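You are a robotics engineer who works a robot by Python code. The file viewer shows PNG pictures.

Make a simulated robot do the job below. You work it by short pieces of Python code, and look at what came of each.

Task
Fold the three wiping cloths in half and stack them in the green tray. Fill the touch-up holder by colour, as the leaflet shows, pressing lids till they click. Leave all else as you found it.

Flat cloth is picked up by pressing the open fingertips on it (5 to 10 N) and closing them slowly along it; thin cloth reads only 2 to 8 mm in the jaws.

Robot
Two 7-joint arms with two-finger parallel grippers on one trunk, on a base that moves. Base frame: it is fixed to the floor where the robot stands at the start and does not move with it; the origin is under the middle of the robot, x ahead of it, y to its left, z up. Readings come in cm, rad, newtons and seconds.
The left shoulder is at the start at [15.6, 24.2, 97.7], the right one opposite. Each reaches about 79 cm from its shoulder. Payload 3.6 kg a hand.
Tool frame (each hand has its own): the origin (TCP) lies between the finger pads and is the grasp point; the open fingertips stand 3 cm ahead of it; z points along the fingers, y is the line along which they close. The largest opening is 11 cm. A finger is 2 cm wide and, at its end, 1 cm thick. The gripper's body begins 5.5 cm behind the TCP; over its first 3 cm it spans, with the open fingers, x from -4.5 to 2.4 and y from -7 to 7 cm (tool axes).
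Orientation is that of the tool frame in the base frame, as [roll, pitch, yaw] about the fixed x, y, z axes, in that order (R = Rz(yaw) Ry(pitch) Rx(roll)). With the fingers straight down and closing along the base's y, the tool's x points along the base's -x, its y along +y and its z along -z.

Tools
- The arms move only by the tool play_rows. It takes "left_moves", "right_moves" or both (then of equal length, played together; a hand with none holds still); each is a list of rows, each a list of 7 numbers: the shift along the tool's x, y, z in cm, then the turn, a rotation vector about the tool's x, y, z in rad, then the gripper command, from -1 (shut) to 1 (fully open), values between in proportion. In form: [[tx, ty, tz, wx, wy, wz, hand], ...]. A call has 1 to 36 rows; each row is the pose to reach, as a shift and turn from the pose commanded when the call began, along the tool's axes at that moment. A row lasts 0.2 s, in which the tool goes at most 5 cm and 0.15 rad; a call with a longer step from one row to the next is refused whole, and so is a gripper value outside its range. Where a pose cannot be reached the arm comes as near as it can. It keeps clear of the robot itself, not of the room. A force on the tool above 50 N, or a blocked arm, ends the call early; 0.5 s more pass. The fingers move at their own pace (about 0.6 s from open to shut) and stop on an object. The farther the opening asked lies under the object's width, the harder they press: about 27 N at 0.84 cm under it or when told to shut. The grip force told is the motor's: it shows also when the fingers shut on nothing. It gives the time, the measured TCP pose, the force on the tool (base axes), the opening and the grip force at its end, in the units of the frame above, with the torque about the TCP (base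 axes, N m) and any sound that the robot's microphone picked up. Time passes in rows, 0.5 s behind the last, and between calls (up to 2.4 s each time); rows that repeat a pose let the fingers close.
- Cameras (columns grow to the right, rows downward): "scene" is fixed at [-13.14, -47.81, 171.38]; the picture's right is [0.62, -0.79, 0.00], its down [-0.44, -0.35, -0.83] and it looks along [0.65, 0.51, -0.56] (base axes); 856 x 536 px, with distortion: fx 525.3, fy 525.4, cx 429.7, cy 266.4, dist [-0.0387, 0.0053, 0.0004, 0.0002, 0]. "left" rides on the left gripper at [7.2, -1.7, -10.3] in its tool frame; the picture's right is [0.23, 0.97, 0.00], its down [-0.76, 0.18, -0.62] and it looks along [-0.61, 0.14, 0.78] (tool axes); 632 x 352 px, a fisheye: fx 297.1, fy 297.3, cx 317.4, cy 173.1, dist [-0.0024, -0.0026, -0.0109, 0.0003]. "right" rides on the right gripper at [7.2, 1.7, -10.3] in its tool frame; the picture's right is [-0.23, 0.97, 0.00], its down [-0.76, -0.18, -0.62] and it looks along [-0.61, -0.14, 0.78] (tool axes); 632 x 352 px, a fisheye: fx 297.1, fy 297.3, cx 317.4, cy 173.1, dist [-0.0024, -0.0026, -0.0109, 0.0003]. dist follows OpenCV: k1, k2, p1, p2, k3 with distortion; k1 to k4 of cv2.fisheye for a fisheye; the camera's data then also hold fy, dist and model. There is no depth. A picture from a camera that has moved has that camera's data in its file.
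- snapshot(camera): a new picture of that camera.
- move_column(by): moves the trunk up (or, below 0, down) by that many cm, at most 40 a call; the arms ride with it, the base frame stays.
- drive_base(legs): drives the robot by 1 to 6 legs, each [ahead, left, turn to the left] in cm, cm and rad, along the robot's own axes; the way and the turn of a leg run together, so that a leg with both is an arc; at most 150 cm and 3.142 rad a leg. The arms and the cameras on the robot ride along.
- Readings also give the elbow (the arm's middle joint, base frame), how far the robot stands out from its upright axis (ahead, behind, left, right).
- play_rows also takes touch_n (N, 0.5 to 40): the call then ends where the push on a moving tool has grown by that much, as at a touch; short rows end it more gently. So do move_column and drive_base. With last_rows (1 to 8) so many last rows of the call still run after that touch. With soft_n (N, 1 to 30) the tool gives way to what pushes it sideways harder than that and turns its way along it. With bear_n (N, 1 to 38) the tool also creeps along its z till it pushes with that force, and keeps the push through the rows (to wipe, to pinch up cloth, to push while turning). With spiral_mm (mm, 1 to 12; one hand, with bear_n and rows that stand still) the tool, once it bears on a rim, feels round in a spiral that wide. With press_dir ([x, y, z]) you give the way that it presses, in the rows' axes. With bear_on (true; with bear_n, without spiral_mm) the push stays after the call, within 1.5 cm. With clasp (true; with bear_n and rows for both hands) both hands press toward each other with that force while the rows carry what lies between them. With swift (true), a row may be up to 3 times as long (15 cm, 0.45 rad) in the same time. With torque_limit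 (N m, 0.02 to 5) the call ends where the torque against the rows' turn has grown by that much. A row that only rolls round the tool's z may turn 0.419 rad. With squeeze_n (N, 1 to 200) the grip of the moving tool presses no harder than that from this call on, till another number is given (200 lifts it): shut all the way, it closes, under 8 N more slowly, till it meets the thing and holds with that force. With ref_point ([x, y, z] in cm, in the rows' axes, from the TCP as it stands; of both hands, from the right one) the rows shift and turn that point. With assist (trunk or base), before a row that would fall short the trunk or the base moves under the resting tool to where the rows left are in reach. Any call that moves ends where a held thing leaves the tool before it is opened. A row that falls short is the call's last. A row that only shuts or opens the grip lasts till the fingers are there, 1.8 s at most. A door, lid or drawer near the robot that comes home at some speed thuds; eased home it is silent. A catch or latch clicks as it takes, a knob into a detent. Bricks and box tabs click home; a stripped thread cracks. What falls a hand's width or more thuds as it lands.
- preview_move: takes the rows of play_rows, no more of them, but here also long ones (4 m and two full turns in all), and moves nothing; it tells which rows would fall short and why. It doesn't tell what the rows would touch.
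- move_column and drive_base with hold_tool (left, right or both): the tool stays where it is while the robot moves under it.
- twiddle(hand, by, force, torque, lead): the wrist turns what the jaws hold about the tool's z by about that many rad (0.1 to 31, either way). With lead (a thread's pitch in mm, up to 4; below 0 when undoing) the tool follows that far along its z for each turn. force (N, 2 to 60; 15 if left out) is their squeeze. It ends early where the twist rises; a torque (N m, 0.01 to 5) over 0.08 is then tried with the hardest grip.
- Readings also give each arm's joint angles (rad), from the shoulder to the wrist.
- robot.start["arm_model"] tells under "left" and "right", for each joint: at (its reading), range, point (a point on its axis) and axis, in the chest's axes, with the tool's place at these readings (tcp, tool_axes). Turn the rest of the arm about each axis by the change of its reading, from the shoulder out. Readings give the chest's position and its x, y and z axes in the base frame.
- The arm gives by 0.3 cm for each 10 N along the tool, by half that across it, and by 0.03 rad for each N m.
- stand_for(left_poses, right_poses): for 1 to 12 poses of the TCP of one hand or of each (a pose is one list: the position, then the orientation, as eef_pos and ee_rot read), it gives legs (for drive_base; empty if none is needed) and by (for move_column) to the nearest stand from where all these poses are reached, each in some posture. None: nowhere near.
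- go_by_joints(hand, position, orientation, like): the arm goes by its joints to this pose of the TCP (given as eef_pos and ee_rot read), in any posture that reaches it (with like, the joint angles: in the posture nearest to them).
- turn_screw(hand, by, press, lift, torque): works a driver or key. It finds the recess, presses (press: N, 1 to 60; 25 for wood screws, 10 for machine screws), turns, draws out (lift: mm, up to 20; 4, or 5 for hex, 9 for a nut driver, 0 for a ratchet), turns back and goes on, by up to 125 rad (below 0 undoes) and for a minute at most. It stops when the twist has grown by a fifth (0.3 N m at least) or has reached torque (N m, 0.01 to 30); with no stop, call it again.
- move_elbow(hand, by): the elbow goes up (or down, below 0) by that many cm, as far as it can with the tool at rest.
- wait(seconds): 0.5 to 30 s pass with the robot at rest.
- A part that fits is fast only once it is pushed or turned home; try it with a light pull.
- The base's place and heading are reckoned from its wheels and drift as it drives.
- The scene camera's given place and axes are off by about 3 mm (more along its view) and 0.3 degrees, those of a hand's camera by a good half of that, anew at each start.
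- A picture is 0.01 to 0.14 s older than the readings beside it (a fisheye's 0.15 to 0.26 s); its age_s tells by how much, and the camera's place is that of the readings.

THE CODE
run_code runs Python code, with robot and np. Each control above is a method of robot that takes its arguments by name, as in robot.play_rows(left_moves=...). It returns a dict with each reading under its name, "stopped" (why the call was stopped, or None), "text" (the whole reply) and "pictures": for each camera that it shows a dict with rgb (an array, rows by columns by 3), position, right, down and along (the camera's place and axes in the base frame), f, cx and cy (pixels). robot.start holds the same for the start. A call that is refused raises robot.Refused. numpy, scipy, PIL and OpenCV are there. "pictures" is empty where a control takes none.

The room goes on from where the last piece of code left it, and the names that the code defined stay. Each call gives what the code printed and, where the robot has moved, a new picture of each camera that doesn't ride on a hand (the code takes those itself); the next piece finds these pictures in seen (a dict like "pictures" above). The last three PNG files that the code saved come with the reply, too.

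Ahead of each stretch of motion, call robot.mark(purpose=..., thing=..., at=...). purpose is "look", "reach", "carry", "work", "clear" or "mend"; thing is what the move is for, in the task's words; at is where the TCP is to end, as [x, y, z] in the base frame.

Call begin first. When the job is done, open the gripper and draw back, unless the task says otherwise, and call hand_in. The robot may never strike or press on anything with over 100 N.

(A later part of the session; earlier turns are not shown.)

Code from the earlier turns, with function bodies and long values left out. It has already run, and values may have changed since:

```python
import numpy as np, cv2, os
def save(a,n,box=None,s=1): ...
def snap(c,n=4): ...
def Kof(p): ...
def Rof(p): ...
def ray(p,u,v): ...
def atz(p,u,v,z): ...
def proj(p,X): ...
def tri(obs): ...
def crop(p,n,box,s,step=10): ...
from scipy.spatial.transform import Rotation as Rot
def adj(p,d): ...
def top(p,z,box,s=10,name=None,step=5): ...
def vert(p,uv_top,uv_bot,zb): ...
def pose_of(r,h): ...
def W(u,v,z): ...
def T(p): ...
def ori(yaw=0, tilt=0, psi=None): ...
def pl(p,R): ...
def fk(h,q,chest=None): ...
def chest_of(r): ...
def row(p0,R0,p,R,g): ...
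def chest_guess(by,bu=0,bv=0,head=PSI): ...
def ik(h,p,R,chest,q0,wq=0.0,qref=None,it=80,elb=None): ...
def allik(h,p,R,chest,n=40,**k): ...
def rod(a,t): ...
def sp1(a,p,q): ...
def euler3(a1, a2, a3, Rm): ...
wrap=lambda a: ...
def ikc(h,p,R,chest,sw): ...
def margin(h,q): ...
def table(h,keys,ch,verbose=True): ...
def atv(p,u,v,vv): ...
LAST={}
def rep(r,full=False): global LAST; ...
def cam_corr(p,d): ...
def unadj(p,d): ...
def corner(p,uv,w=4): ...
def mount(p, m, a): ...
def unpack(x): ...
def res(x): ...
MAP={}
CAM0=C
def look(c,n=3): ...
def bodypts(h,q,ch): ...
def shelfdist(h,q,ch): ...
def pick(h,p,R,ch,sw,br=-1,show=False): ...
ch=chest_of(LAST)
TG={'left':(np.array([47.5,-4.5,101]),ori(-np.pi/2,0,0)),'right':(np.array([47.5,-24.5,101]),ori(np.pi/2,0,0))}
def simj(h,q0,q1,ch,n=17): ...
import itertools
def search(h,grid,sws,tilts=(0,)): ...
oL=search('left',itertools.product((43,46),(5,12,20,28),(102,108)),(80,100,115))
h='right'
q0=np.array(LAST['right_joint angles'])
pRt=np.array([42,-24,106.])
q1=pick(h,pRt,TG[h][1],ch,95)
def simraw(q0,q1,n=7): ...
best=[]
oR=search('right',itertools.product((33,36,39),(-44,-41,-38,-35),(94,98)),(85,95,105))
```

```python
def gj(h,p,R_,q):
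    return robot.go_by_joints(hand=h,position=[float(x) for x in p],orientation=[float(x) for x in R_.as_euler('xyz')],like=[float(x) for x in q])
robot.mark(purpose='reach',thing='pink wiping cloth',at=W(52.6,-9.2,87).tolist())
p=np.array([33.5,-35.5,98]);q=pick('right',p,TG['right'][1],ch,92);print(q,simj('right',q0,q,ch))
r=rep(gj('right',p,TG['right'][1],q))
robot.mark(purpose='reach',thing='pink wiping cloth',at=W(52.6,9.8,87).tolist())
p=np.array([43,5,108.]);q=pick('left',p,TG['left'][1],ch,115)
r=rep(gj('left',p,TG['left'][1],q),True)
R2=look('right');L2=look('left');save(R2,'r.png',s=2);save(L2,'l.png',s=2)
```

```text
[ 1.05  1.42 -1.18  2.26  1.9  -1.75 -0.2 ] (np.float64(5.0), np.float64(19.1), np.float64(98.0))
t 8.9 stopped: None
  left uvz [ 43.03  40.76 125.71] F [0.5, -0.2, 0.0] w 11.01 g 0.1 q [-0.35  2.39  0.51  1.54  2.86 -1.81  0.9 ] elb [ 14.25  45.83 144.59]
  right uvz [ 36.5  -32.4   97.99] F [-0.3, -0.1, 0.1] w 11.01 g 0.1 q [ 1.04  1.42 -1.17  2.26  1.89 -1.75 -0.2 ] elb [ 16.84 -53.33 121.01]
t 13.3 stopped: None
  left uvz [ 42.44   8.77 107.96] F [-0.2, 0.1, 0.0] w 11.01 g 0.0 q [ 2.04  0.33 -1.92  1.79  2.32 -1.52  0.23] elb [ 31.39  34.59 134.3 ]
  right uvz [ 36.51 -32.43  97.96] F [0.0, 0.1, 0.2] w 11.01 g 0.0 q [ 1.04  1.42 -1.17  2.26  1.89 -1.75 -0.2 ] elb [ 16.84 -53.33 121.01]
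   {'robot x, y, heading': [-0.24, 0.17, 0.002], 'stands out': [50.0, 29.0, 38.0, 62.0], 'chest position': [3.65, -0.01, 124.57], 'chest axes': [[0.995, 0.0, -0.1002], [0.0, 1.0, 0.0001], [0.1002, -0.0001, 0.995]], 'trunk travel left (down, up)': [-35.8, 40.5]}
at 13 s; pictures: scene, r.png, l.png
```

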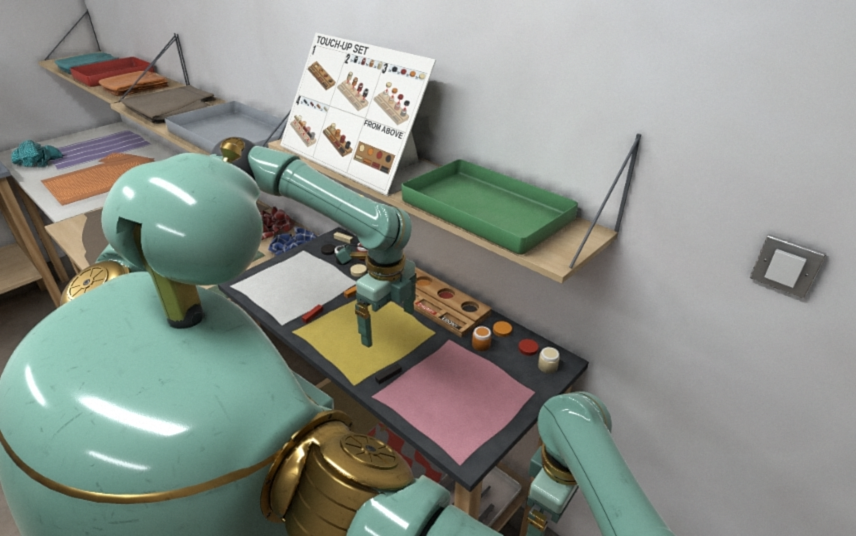

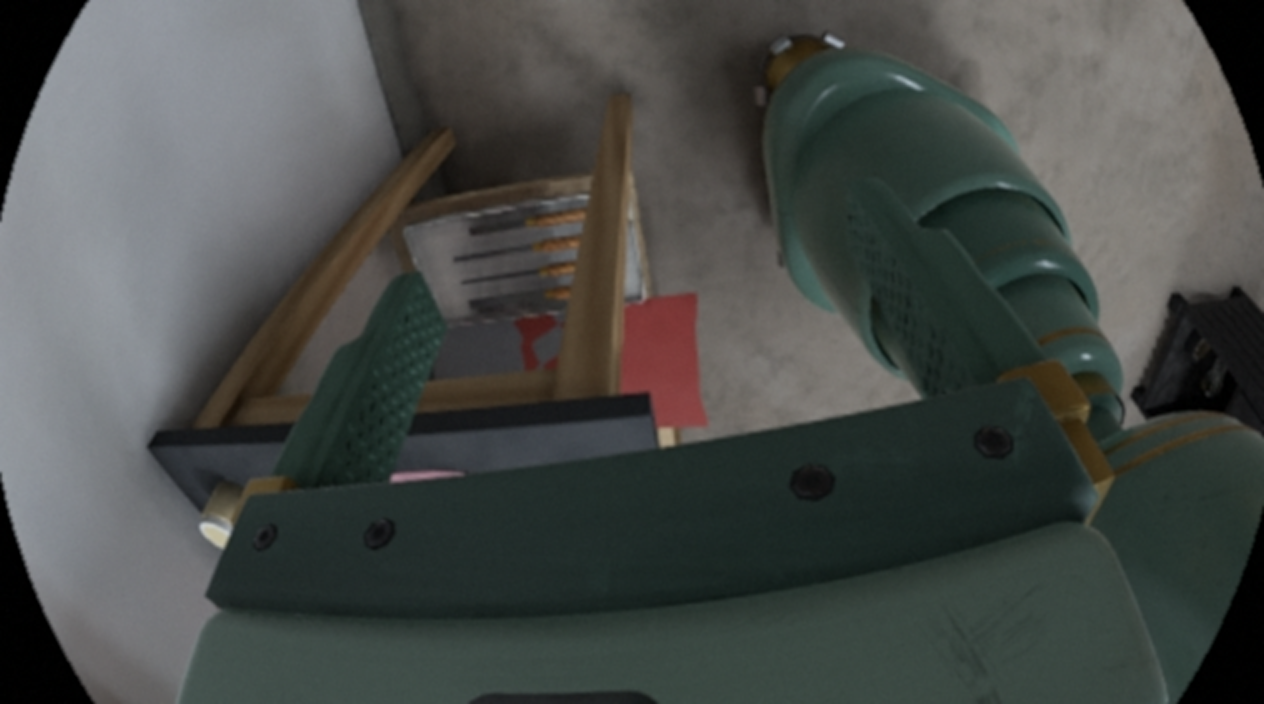

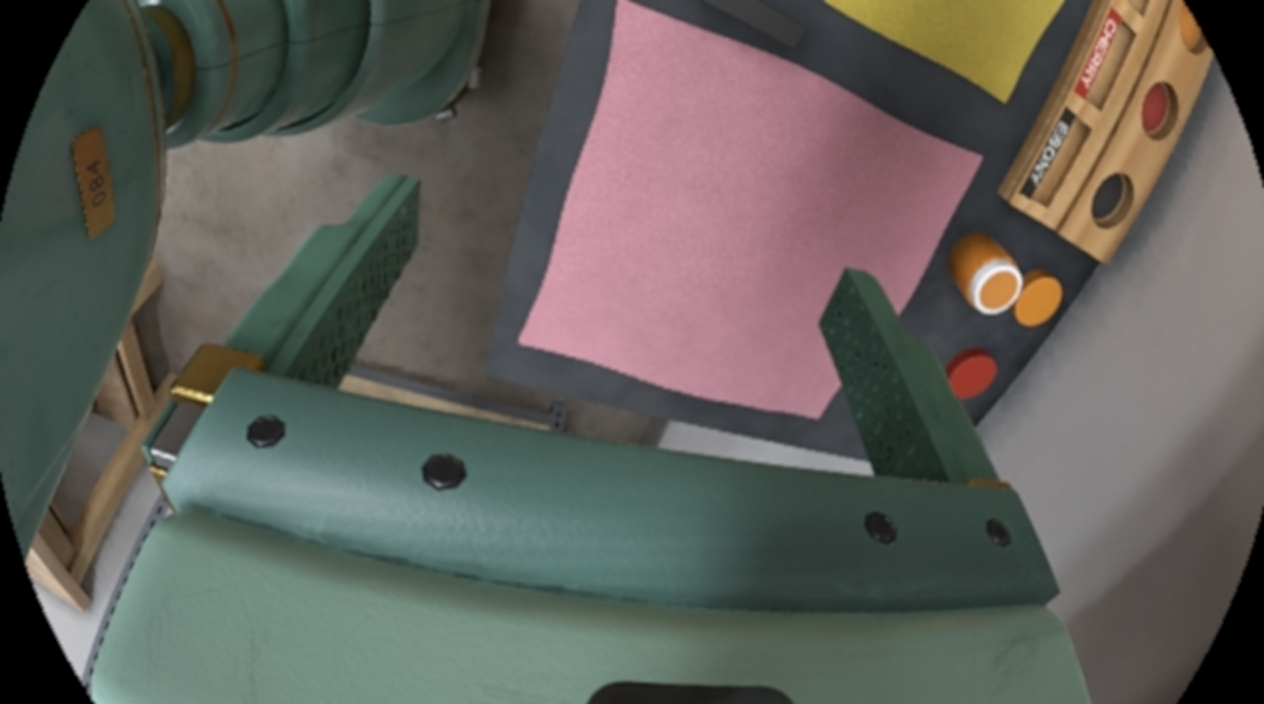

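```python
print('leg foot',T(atz(R2,310,48,0)))
for z in (0,8,15,25): print('base',z,[T(atz(R2,u,v,z)) for u,v in [(378,47),(382,70),(391,131),(416,18)]],[T(atz(L2,u,v,z)) for u,v in [(240,38),(243,10),(224,58)]])
for z in (20,25,30,35,40): print('shelf',z,'corner',T(atz(R2,316,88,z)),'red',T(atz(R2,348,147,z)),T(atz(R2,353,212,z)),'beige',T(atz(R2,338,215,z)),'R0 red',T(atz(CAM0['R'],546,5,z)))
```

```text
leg foot [ 42.24 -12.47   0.  ]
base 0 [array([17.24, -9.91,  0.  ]), array([16.26, -0.52,  0.  ]), array([13.32, 27.49,  0.  ]), array([  2.13, -20.37,   0.  ])] [array([ 18.67, -17.49,   0.  ]), array([17.1, -5.8,  0. ]), array([ 13.83, -27.62,   0.  ])]
base 8 [array([ 18.59, -12.12,   8.  ]), array([17.68, -3.42,  8.  ]), array([14.96, 22.52,  8.  ]), array([  4.6 , -21.81,   8.  ])] [array([ 20.13, -15.23,   8.  ]), array([18.67, -4.33,  8.  ]), array([ 15.62, -24.67,   8.  ])]
base 15 [array([ 19.78, -14.05,  15.  ]), array([18.93, -5.96, 15.  ]), array([16.4 , 18.18, 15.  ]), array([  6.76, -23.06,  15.  ])] [array([ 21.41, -13.25,  15.  ]), array([20.04, -3.05, 15.  ]), array([ 17.19, -22.1 ,  15.  ])]
base 25 [array([ 21.47, -16.81,  25.  ]), array([20.71, -9.58, 25.  ]), array([18.45, 11.96, 25.  ]), array([  9.84, -24.86,  25.  ])] [array([ 23.23, -10.43,  25.  ]), array([22.  , -1.21, 25.  ]), array([ 19.42, -18.41,  25.  ])]
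shelf 20 corner [41.16 -4.15 20.  ] red [33.12 19.8  20.  ] [33.58 53.42 20.  ] beige [40.17 54.29 20.  ] R0 red [42.47 49.36 20.  ]
shelf 25 corner [40.84 -6.17 25.  ] red [33.26 16.43 25.  ] [33.7  48.15 25.  ] beige [39.91 48.96 25.  ] R0 red [42.05 44.97 25.  ]
shelf 30 corner [40.52 -8.19 30.  ] red [33.4  13.06 30.  ] [33.81 42.87 30.  ] beige [39.65 43.64 30.  ] R0 red [41.62 40.57 30.  ]
shelf 35 corner [ 40.2 -10.2  35. ] red [33.53  9.68 35.  ] [33.92 37.6  35.  ] beige [39.39 38.31 35.  ] R0 red [41.19 36.18 35.  ]
shelf 40 corner [ 39.89 -12.22  40.  ] red [33.67  6.31 40.  ] [34.03 32.32 40.  ] beige [39.12 32.99 40.  ] R0 red [40.77 31.79 40.  ]
at 13 s; pictures: none, as the robot has not moved
```

```python
robot.mark(purpose='reach',thing='pink wiping cloth',at=W(52.6,9.8,87).tolist())
r=rep(robot.drive_base(legs=[[6.8,14.5,-0.09]]),True)
print(T(np.r_[r['robot x, y, heading'][:2],0]))
L3=look('left');R3=look('right');S3=look('scene');save(L3,'l.png',s=2);save(R3,'r.png',s=2)
```

```text
t 14.8 stopped: None
  left uvz [ 49.13  19.77 108.03] F [-0.5, -0.7, 0.2] w 11.01 g 0.0 q [ 2.04  0.33 -1.92  1.79  2.32 -1.52  0.24] elb [ 40.56  46.65 134.31]
  right uvz [ 39.61 -20.72  97.91] F [-0.2, -0.2, 0.1] w 11.01 g 0.0 q [ 1.04  1.42 -1.17  2.26  1.9  -1.75 -0.2 ] elb [ 18.27 -39.67 121.01]
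   {'robot x, y, heading': [7.47, 14.52, -0.089], 'stands out': [50.0, 32.0, 38.0, 62.0], 'chest position': [10.99, 13.88, 124.57], 'chest axes': [[0.9911, -0.0884, -0.0995], [0.089, 0.996, 0.0017], [0.0989, -0.0105, 0.995]], 'trunk travel left (down, up)': [-35.9, 40.4]}
[ 6.16 15.12  0.  ]
at 15 s; pictures: scene, l.png, r.png
```

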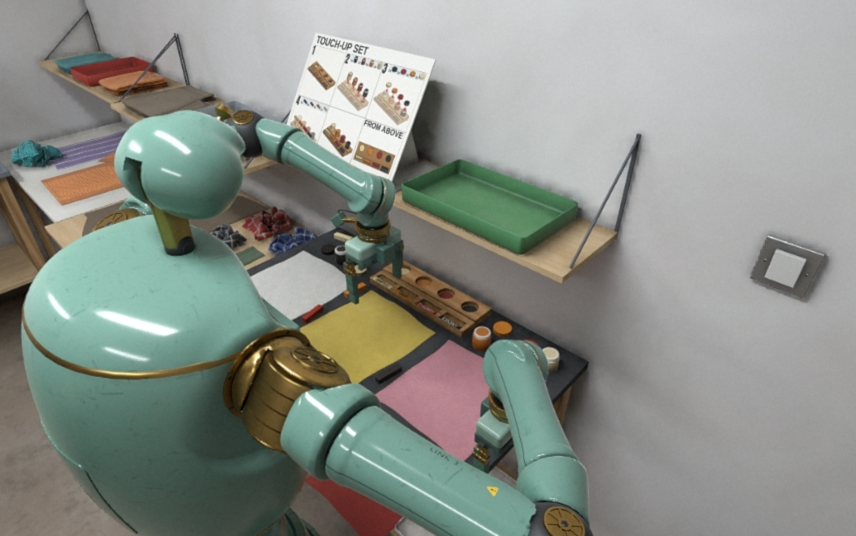

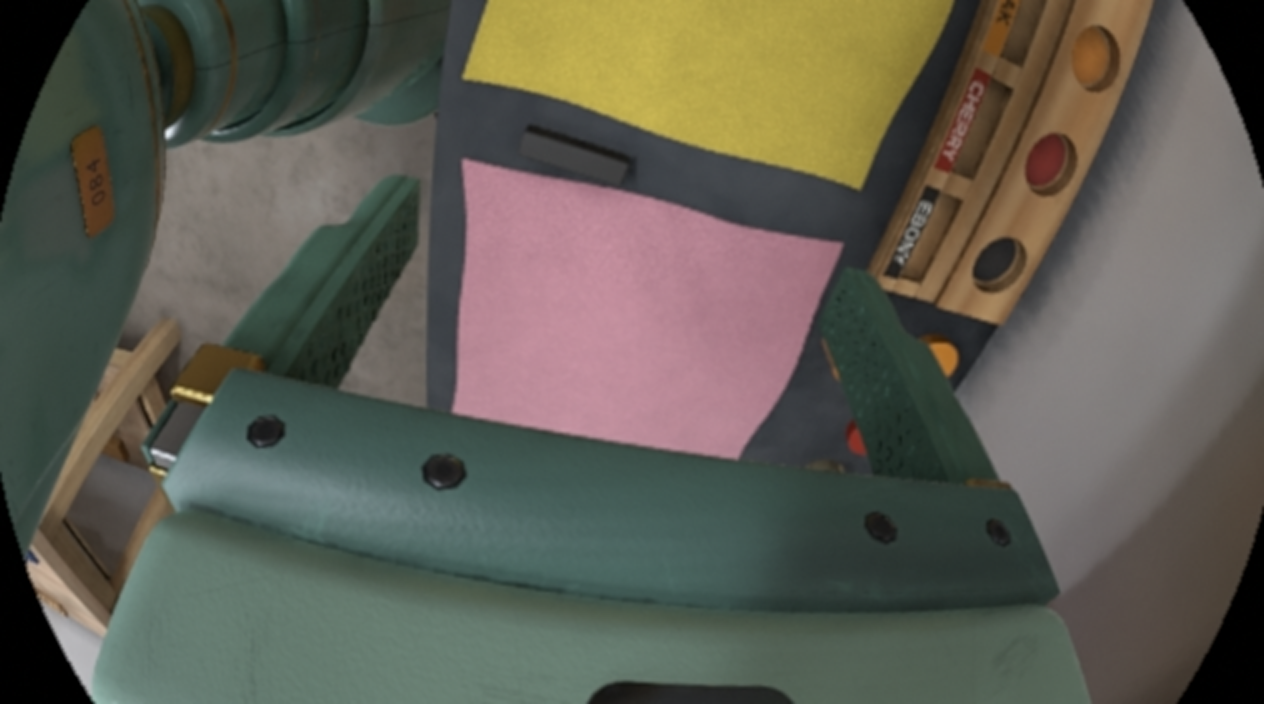

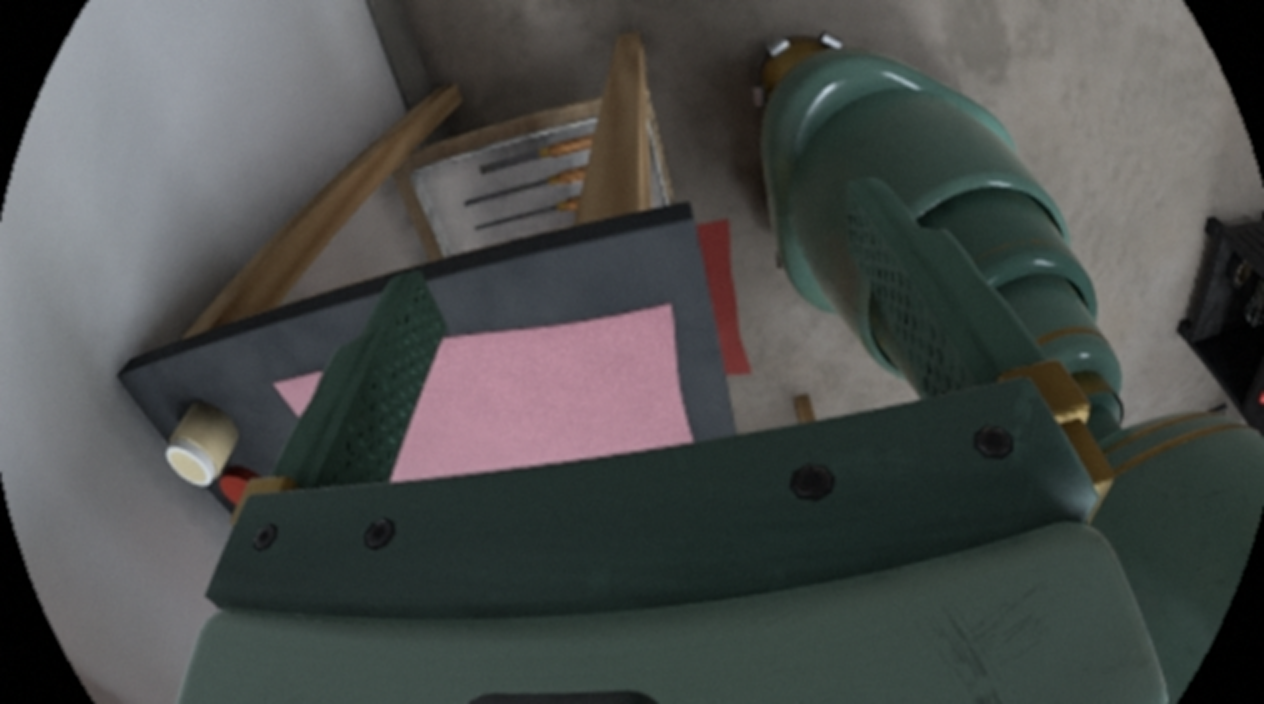

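```python
def meas(p,names):
    for n in names:
        uv=proj(p,MAP[n])[0]
        if not(4<uv[0]<627 and 4<uv[1]<347): continue
        q=corner(p,uv,4);q=corner(p,q,3)
        print(n,'map',T(MAP[n]),'seen',T(atz(p,*q,MAP[n][2])),np.round(uv,1),np.round(q,1))
meas(L3,['pink0','pink3','yellow1','yellow2']);print();meas(R3,['pink1','pink2'])
from scipy.interpolate import PchipInterpolator
from scipy.spatial.transform import RotationSpline,Slerp
CMD={h:pose_of(LAST,h) for h in('left','right')}
CMD['left']=(CMD['left'][0],CMD['left'][1])
GR={'left':1.0,'right':1.0}
def gcmd(w): return float(np.clip(w/5.5-1,-1,1))
def curve(h,keys,n=200):
    """keys: list of (p,R,g); smooth path from the commanded pose through them"""
    P_=np.array([CMD[h][0]]+[k[0] for k in keys]);Rs=Rot.concatenate([CMD[h][1]]+[k[1] for k in keys]);G=np.array([GR[h]]+[k[2] for k in keys])
    return P_,Rs,G
def plan(paths,vmax=3.5,wmax=0.13,ease=True,nmin=1):
    hs=list(paths);D={h:curve(h,paths[h]) for h in hs};K=len(D[hs[0]][0])
    seg=np.zeros(K-1)
    for h in hs:
        P_,Rs,G=D[h]
        seg=np.maximum(seg,np.maximum(np.linalg.norm(np.diff(P_,axis=0),axis=1)/vmax,(Rs[:-1].inv()*Rs[1:]).magnitude()/wmax))
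    tk=np.r_[0,np.cumsum(np.maximum(seg,0.3))];tt=np.linspace(0,tk[-1],600);F={}
    sp=np.zeros(599)
    for h in hs:
        P_,Rs,G=D[h];fp=PchipInterpolator(tk,P_) if K>2 else (lambda t,P_=P_:P_[0]+np.outer(t/tk[-1],P_[1]-P_[0]))
        fr=Slerp(tk,Rs);F[h]=(fp,fr,G);a=fp(tt);b=fr(np.clip(tt,0,tk[-1]))
        sp=np.maximum(sp,np.maximum(np.linalg.norm(np.diff(a,axis=0),axis=1)/vmax,(b[:-1].inv()*b[1:]).magnitude()/wmax))
    cs=np.r_[0,np.cumsum(np.maximum(sp,1e-6))]
    n=max(nmin,int(np.ceil(cs[-1]+(1.2 if ease and cs[-1]>2 else 0))))
    w=np.ones(n)
    if ease and n>=4: w[0]=.5;w[-1]=.4
    ti=np.clip(np.interp(np.cumsum(w)/w.sum()*cs[-1],cs,tt),0,tk[-1])
    return {h:list(zip(F[h][0](ti),F[h][1](ti),np.interp(ti,tk,F[h][2]))) for h in hs}
def torows(h,pp):
    return [[float(x) for x in row(CMD[h][0],CMD[h][1],p,R_,g)] for p,R_,g in pp]
def prev(pp):
    return robot.preview_move(**{h+'_moves':torows(h,pp[h]) for h in pp})['text']
def play(pp,quiet=False,**kw):
    n=len(next(iter(pp.values())))
    for i in range(0,n,36):
        r=robot.play_rows(**{h+'_moves':torows(h,pp[h][i:i+36]) for h in pp},**kw)
        for h in pp:
            p,R_,g=pp[h][min(i+36,n)-1];GR[h]=g;pm,Rm=pose_of(r,h)
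            off=np.linalg.norm(pm-p);ang=(Rm.inv()*R_).magnitude()
            if r['stopped'] or off>0.5 or ang>0.03 or 'bear_n' in kw or 'soft_n' in kw:
                CMD[h]=(pm,Rm)
                if off>0.5 or ang>.03: print('  off',h,round(off,2),round(ang,3))
            else: CMD[h]=(np.array(p),R_)
        if r['stopped']: break
    rep(r);return r
def sync():
    for h in CMD: CMD[h]=pose_of(LAST,h)
```

```text
pink0 map [40.   12.86 84.28] seen [40.09 12.71 84.28] [230.5  77.6] [231.   78.9]
pink3 map [65.16 12.58 84.27] seen [65.3  12.6  84.27] [420.2 121.1] [421.1 121.3]
yellow1 map [39.52 18.1  84.28] seen [39.46 17.79 84.28] [231.5  36.4] [230.7  38.8]
yellow2 map [64.65 16.67 84.29] seen [64.82 16.61 84.29] [428.7  93.6] [429.6  94.4]

pink1 map [ 40.01 -12.06  84.28] seen [ 40.01 -12.06  84.28] [334.4 147. ] [334.4 147. ]
pink2 map [ 65.17 -12.3   84.27] seen [ 65.16 -11.73  84.27] [134.  188.2] [136.4 191.5]
at 15 s; pictures: none, as the robot has not moved
```

```python
YAW={'left':-np.pi/2,'right':np.pi/2};SG={'left':1,'right':-1};HS=('left','right')
PW=5.0;HALF=9.5
def approach(uc,vc,rot,pre):
    paths={}
    for h in HS:
        s_=SG[h];p=W(uc[h],vc[h],88.0);R_=ori(YAW[h]+rot)
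        paths[h]=pre.get(h,[])+[(p+[0,0,4]+W(-.6,0,0),R_,gcmd(PW)),(p,R_,gcmd(PW))]
    return plan(paths)
uc={'left':52.68,'right':52.6};vc={'left':12.65-3,'right':-11.75+3}
pp=approach(uc,vc,0,{});print(len(pp['left']),prev(pp))
robot.mark(purpose='reach',thing='pink wiping cloth',at=W(52.68,9.65,87.2).tolist())
r=play(pp)
def hold(n,hs=HS,g=None): return {h:[(CMD[h][0],CMD[h][1],GR[h] if g is None else g)]*n for h in hs}
if not r['stopped']:
    r=play(hold(6),bear_n=7)
L4=look('left');R4=look('right');save(L4,'l.png',s=2);save(R4,'r.png',s=2)
```

```text
9 every row is in reach
t 17.6 stopped: None
   left joints allow a turn about the tool's z of : [3.142, -3.142]
   right joints allow a turn about the tool's z of : [3.142, -2.793]
  left uvz [52.76  9.77 87.93] F [-0.2, 0.1, 0.2] w 5.1 g 0.0 q [ 1.55 -0.09 -2.02  1.17  2.   -1.32  0.08] elb [ 42.2   33.74 119.4 ]
  right uvz [52.62 -8.61 88.04] F [0.0, 0.0, 0.3] w 5.1 g 0.1 q [ 1.03  0.76 -1.23  1.68  1.67 -1.8  -0.15] elb [ 31.95 -28.69 110.48]
  off left 0.74 0.001
  off right 0.73 0.003
t 19.0 stopped: None
   left_mean force : [0.2, -0.14, 3.19]
   right_mean force : [-0.22, -0.21, 2.65]
   left joints allow a turn about the tool's z of : [3.142, -3.142]
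   right joints allow a turn about the tool's z of : [3.142, -2.793]
  left uvz [52.72  9.75 87.27] F [0.1, 0.6, 5.7] w 4.96 g 0.1 q [ 1.53 -0.09 -2.02  1.14  1.99 -1.31  0.06] elb [ 42.03  33.53 118.79]
  right uvz [52.69 -8.56 87.3 ] F [-0.1, -0.7, 8.0] w 4.78 g 2.1 q [ 1.02  0.74 -1.24  1.66  1.65 -1.79 -0.16] elb [ 32.01 -28.3  110.1 ]
at 19 s; pictures: scene, l.png, r.png
```

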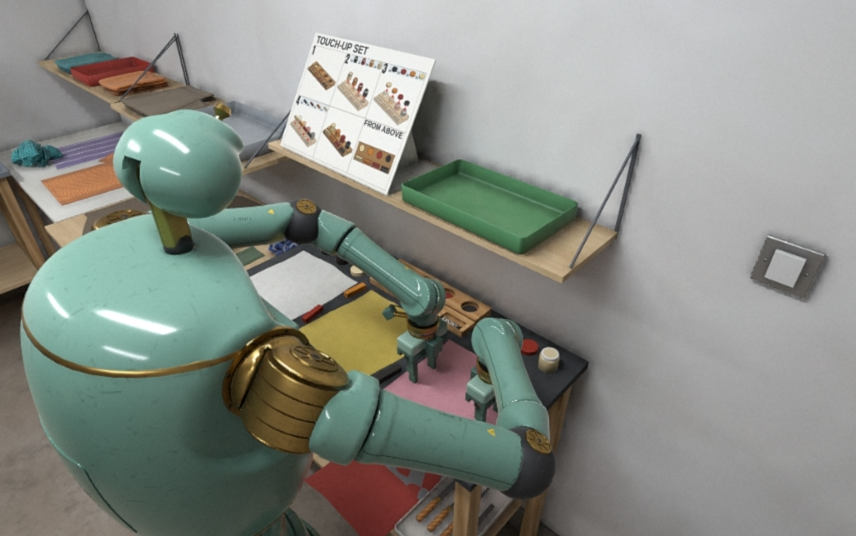

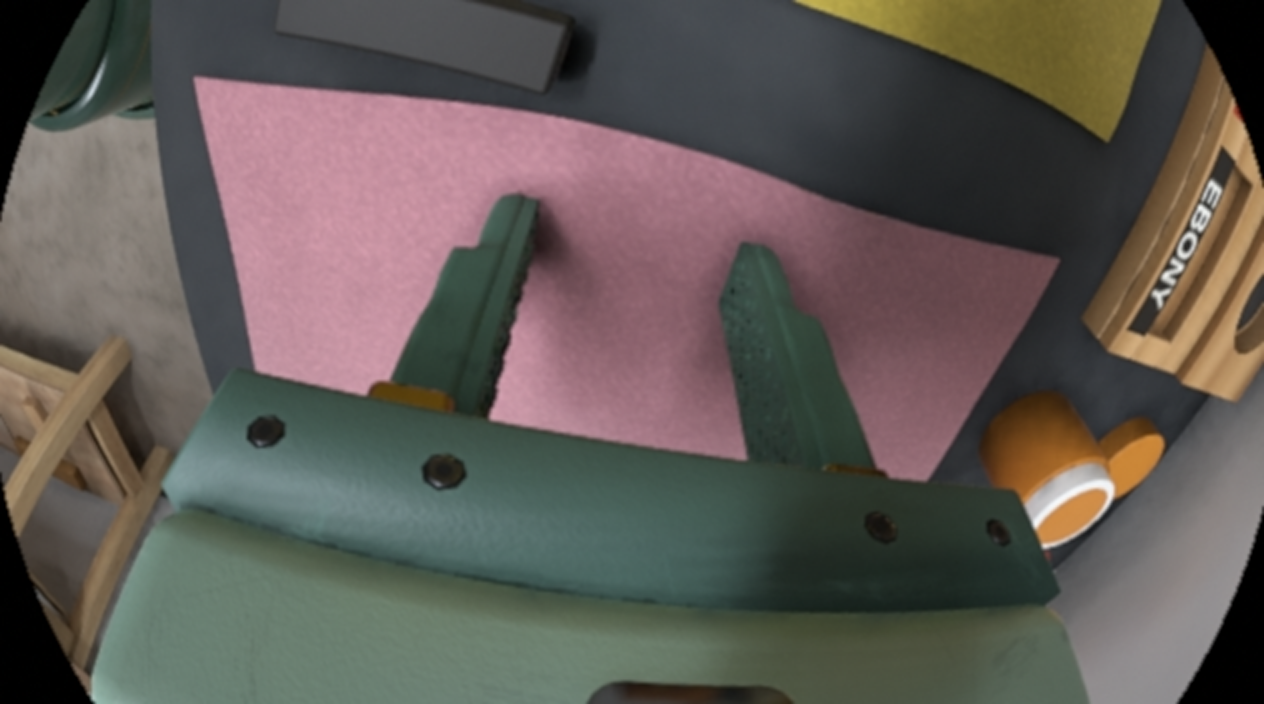

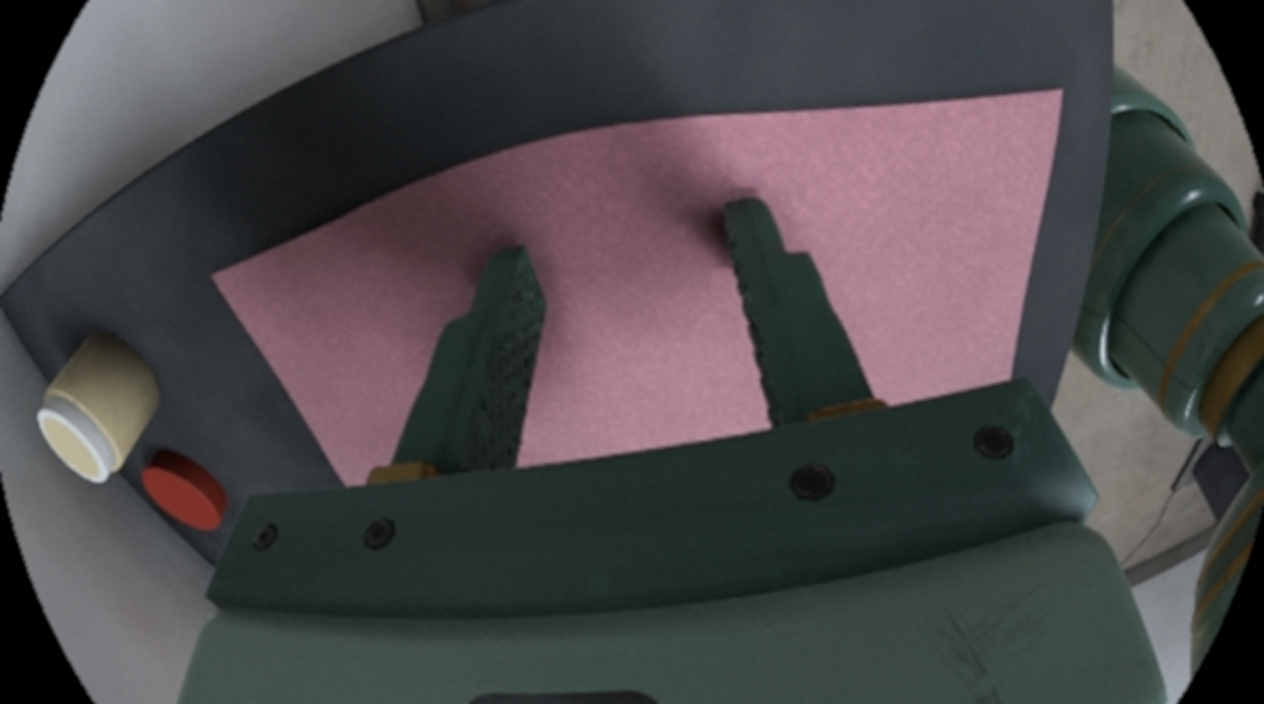

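```python
for p,uvs in ((L4,[(97,38),(530,129.5)]),(R4,[(531.5,44),(105.5,137.5)])):
    print([T(atz(p,*uv,84.28)) for uv in uvs])
def pinch(n=10):
    g0=GR['left'];gs=list(np.linspace(g0,-1,n+1)[1:])+[-1,-1]
    return {h:[(CMD[h][0],CMD[h][1],g) for g in gs] for h in HS}
robot.mark(purpose='work',thing='pink wiping cloth',at=CMD['left'][0].tolist())
r=play(pinch(),bear_n=7)
L4=look('left');R4=look('right');save(L4,'l.png',s=2);save(R4,'r.png',s=2)
```

```text
[array([40.3 , 13.  , 84.28]), array([65.38, 13.08, 84.28])]
[array([ 40.44, -11.34,  84.28]), array([ 65.86, -11.31,  84.28])]
t 28.4 stopped: None
   left_mean force : [-2.04, 0.23, 7.0]
   right_mean force : [-2.49, 0.9, 7.09]
   left joints allow a turn about the tool's z of : [3.142, -3.142]
   right joints allow a turn about the tool's z of : [3.142, -2.793]
  left uvz [52.55  9.73 87.26] F [-4.7, -0.2, 7.3] w 0.22 g 26.1 q [ 1.52 -0.09 -2.01  1.15  1.99 -1.32  0.06] elb [ 42.01  33.63 118.69]
  right uvz [52.46 -8.52 87.29] F [-3.3, 2.1, 7.5] w 0.61 g 3.9 q [ 1.01  0.75 -1.23  1.66  1.66 -1.78 -0.17] elb [ 31.83 -28.52 110.1 ]
at 28 s; pictures: scene, l.png, r.png
```

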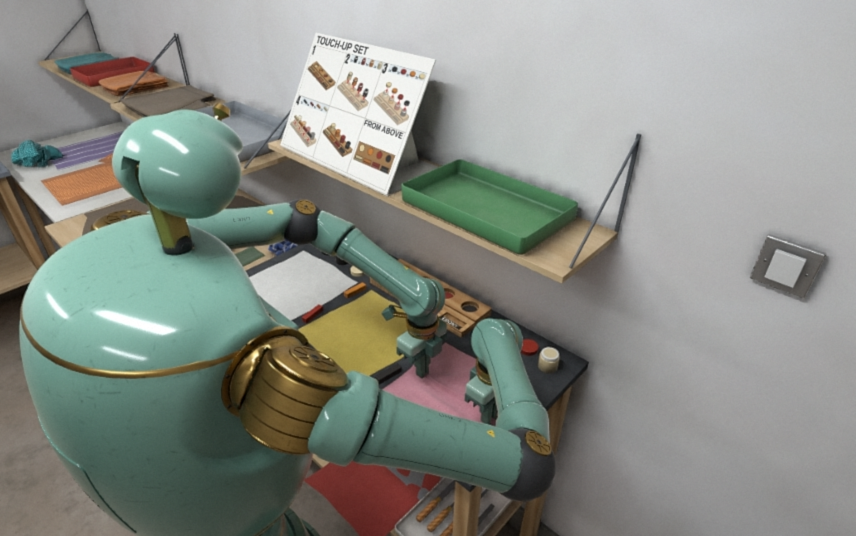

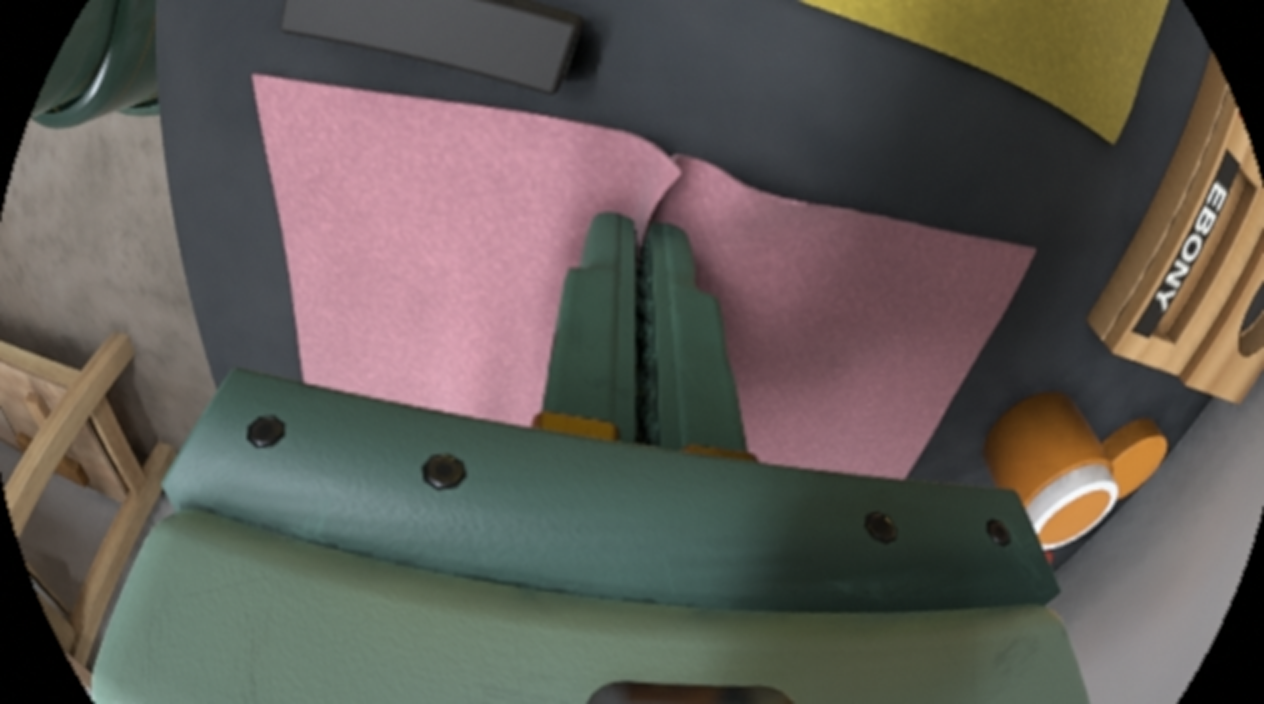

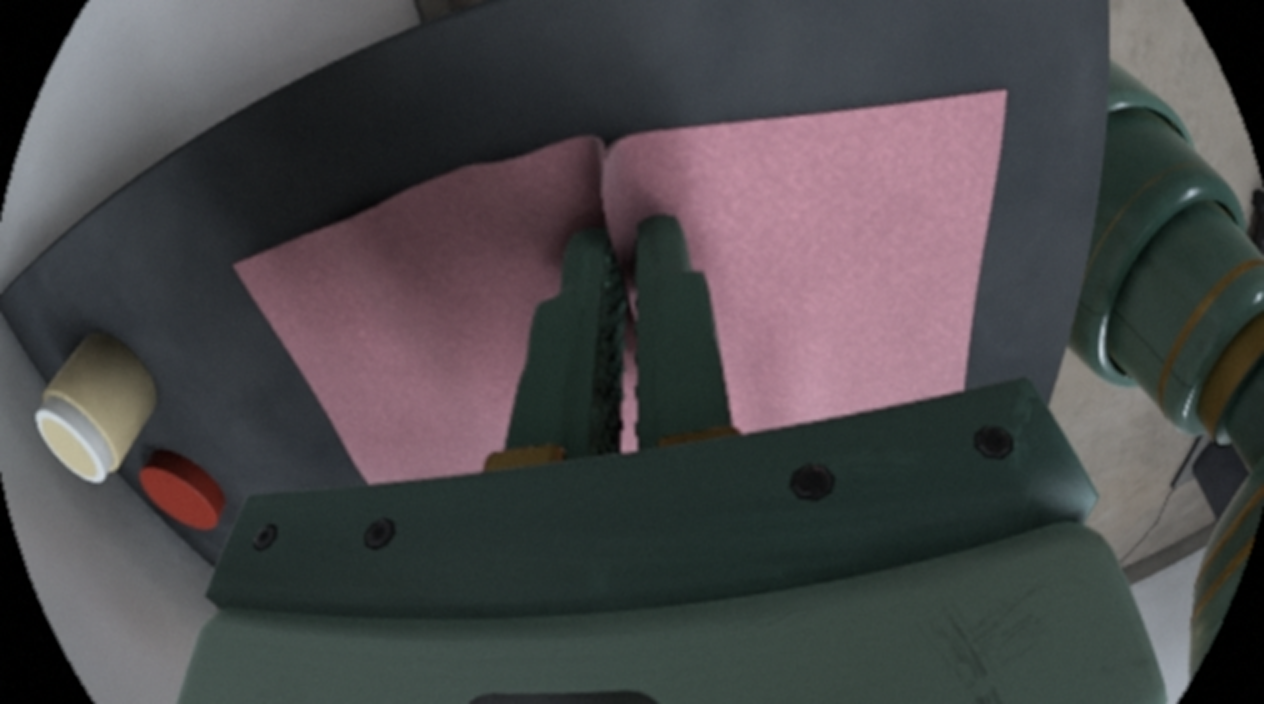

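```python
for p,uvs in ((L4,[(126,36.5),(518.5,124)]),(R4,[(503.5,44.5),(116,132.5)])):
    print([T(atz(p,*uv,84.28)) for uv in uvs])
r=rep(robot.wait(seconds=0.6))
L4=look('left');R4=look('right');save(L4,'l.png',(220,30,420,230),s=4);save(R4,'r.png',(220,30,420,230),s=4)
```

```text
[array([42.15, 13.07, 84.28]), array([63.97, 13.11, 84.28])]
[array([ 42.18, -11.31,  84.28]), array([ 64.49, -11.32,  84.28])]
t 29.0 stopped: None
   left_mean force : [-4.73, 0.04, 7.38]
   right_mean force : [-3.27, 2.06, 7.36]
  left uvz [52.55  9.73 87.26] F [-4.7, -0.2, 7.4] w 0.22 g 25.7 q [ 1.52 -0.09 -2.01  1.15  1.99 -1.32  0.06] elb [ 42.01  33.63 118.69]
  right uvz [52.46 -8.52 87.29] F [-3.4, 2.2, 7.5] w 0.61 g 2.9 q [ 1.01  0.75 -1.23  1.66  1.66 -1.78 -0.17] elb [ 31.83 -28.52 110.1 ]
at 29 s; pictures: scene, l.png, r.png
```

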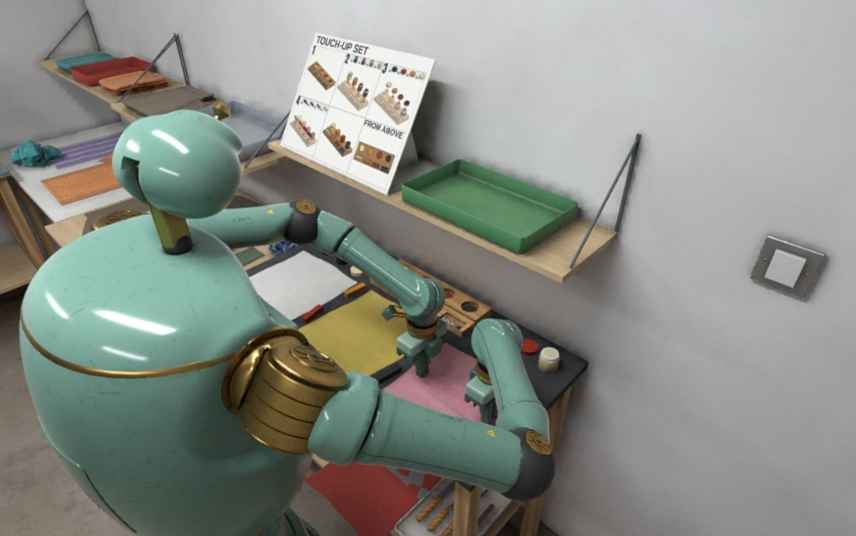

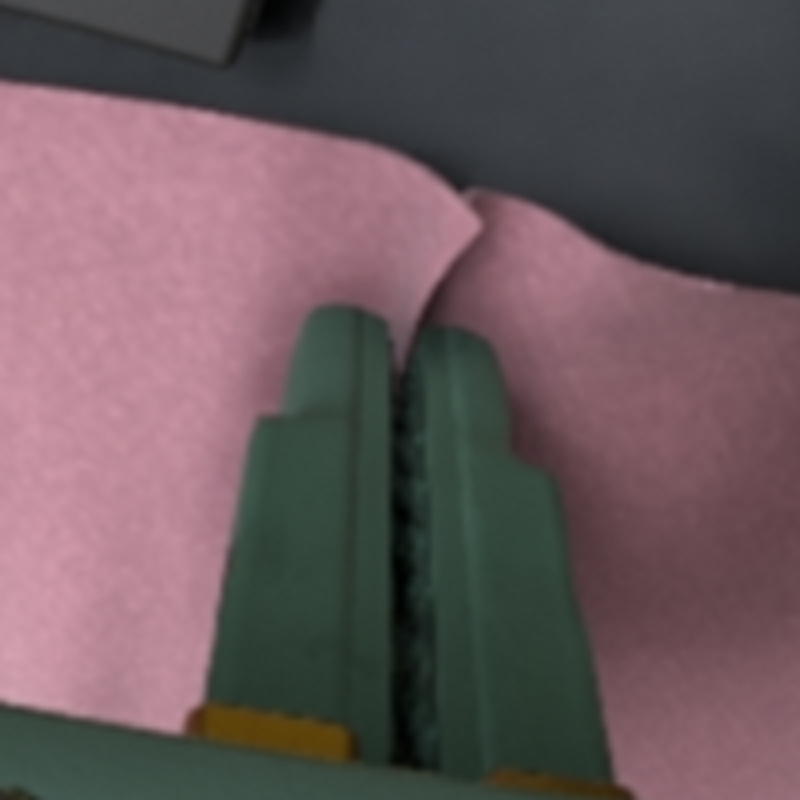

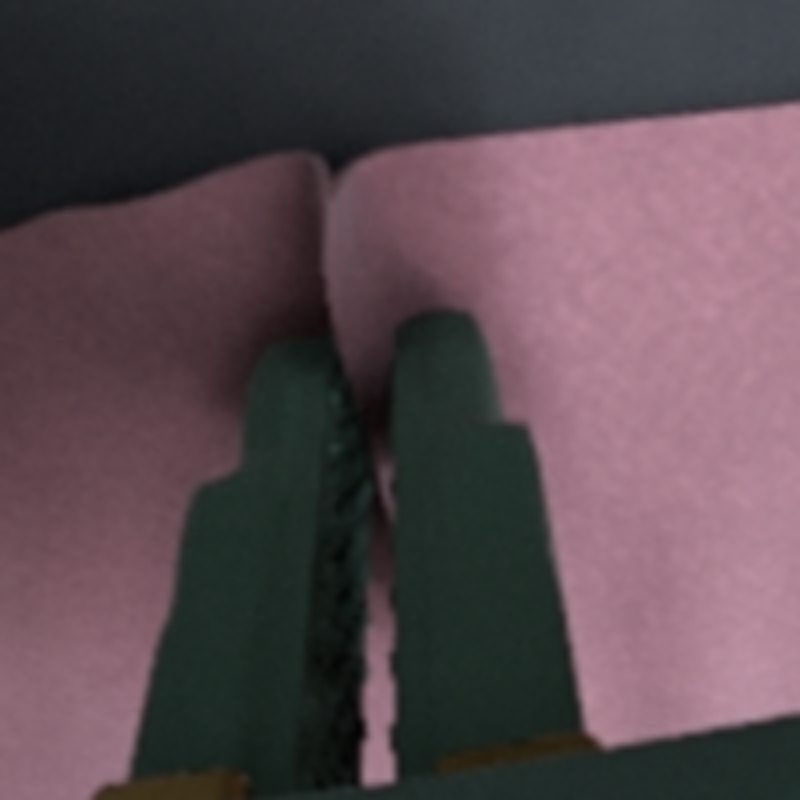

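```python
r=play(hold(2,('right',),-1),bear_n=7)
for h,p in (('left',L4),('right',R4)):
    pp_,R_=pose_of(LAST,h);print(h,proj(p,[pp_+R_.apply([1,0,3]),pp_+R_.apply([1,0,-3])]))
R4=look('right');save(R4,'r.png',(220,30,420,230),s=4)
```

```text
t 29.6 stopped: None
   left_mean force : [-4.77, 0.04, 7.36]
   right_mean force : [-3.27, 2.08, 7.31]
   right joints allow a turn about the tool's z of : [3.142, -2.793]
  left uvz [52.55  9.73 87.26] F [-4.8, -0.1, 7.4] w 0.22 g 25.8 q [ 1.52 -0.09 -2.01  1.15  1.99 -1.32  0.06] elb [ 42.01  33.63 118.69]
  right uvz [52.46 -8.52 87.29] F [-3.3, 2.1, 7.3] w 0.61 g 2.3 q [ 1.01  0.75 -1.23  1.66  1.66 -1.78 -0.17] elb [ 31.83 -28.52 110.1 ]
left [[319.06 109.18]
 [320.17 191.96]]
right [[314.59 106.82]
 [314.   187.08]]
at 30 s; pictures: scene, r.png
```

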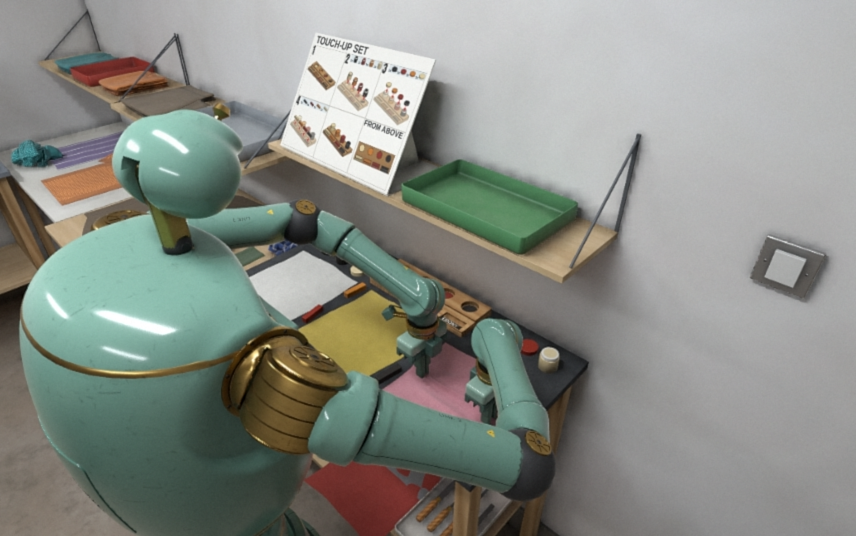

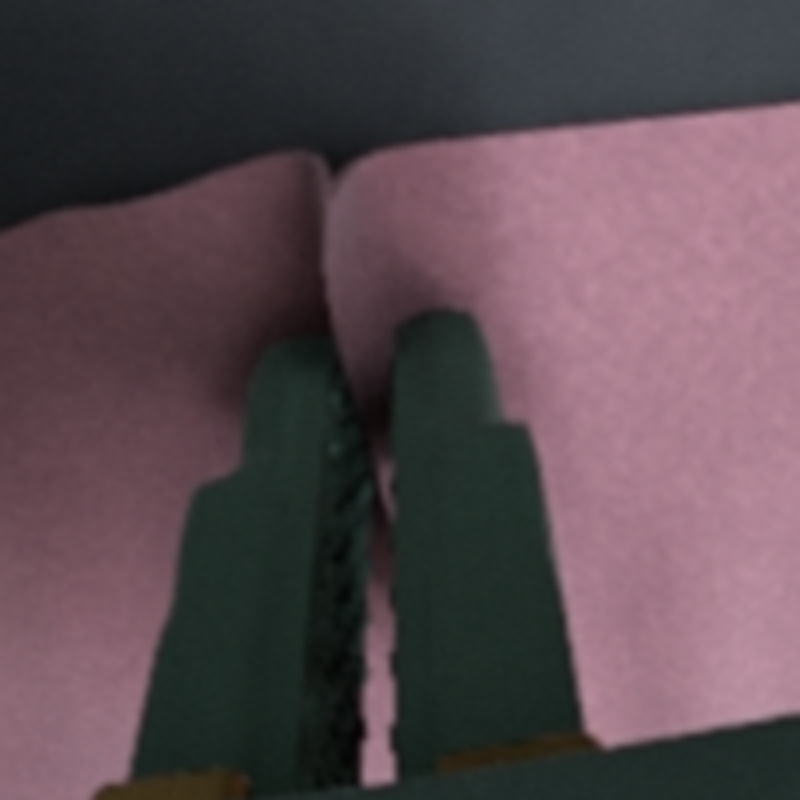

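```python
r=play(hold(3,('right',),-1),bear_n=7,squeeze_n=25)
```

```text
t 30.4 stopped: None
   left_mean force : [-4.76, 0.02, 7.36]
   right_mean force : [-3.26, 2.07, 7.29]
   right joints allow a turn about the tool's z of : [3.142, -2.793]
  left uvz [52.55  9.73 87.26] F [-4.7, 0.2, 7.4] w 0.22 g 25.5 q [ 1.52 -0.09 -2.01  1.15  1.99 -1.32  0.06] elb [ 42.01  33.63 118.69]
  right uvz [52.46 -8.52 87.29] F [-3.3, 2.1, 7.3] w 0.61 g 3.1 q [ 1.01  0.75 -1.23  1.66  1.66 -1.78 -0.17] elb [ 31.83 -28.52 110.1 ]
at 30 s; pictures: scene
```

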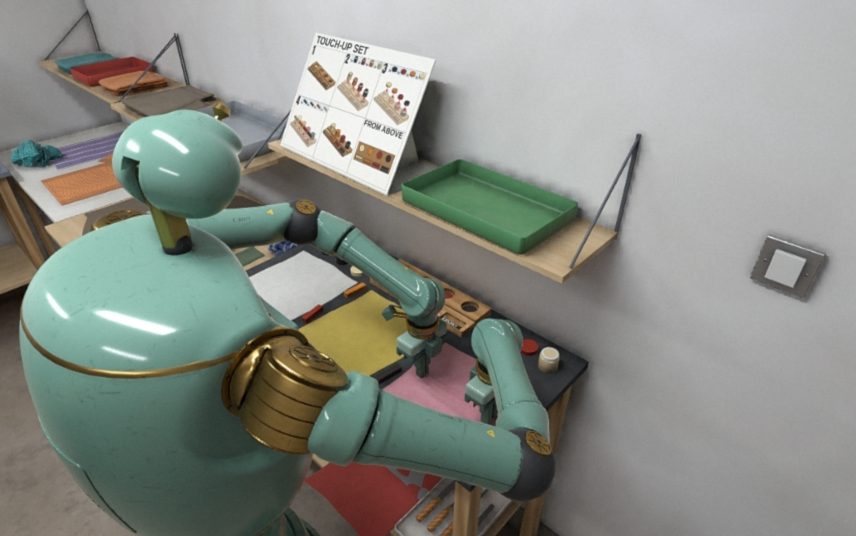

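```python
robot.mark(purpose='mend',thing='pink wiping cloth',at=CMD['right'][0].tolist())
p,R_=CMD['right']
r=play({'right':[(p,R_,gcmd(1.3)),(p,R_,-1),(p,R_,-1)]},bear_n=7,squeeze_n=200)
R4=look('right');save(R4,'r.png',s=2)
```

```text
t 36.2 stopped: None
   left_mean force : [-4.93, 0.3, 7.52]
   right_mean force : [-2.53, 0.34, 6.88]
   right joints allow a turn about the tool's z of : [3.142, -2.793]
  left uvz [52.55  9.73 87.26] F [-4.8, 0.2, 7.6] w 0.22 g 26.2 q [ 1.52 -0.09 -2.01  1.15  1.99 -1.32  0.06] elb [ 42.01  33.63 118.69]
  right uvz [52.51 -8.52 87.29] F [-2.5, 0.3, 7.0] w 0.46 g 3.7 q [ 1.02  0.74 -1.24  1.66  1.66 -1.79 -0.16] elb [ 32.01 -28.41 110.11]
at 36 s; pictures: scene, r.png
```

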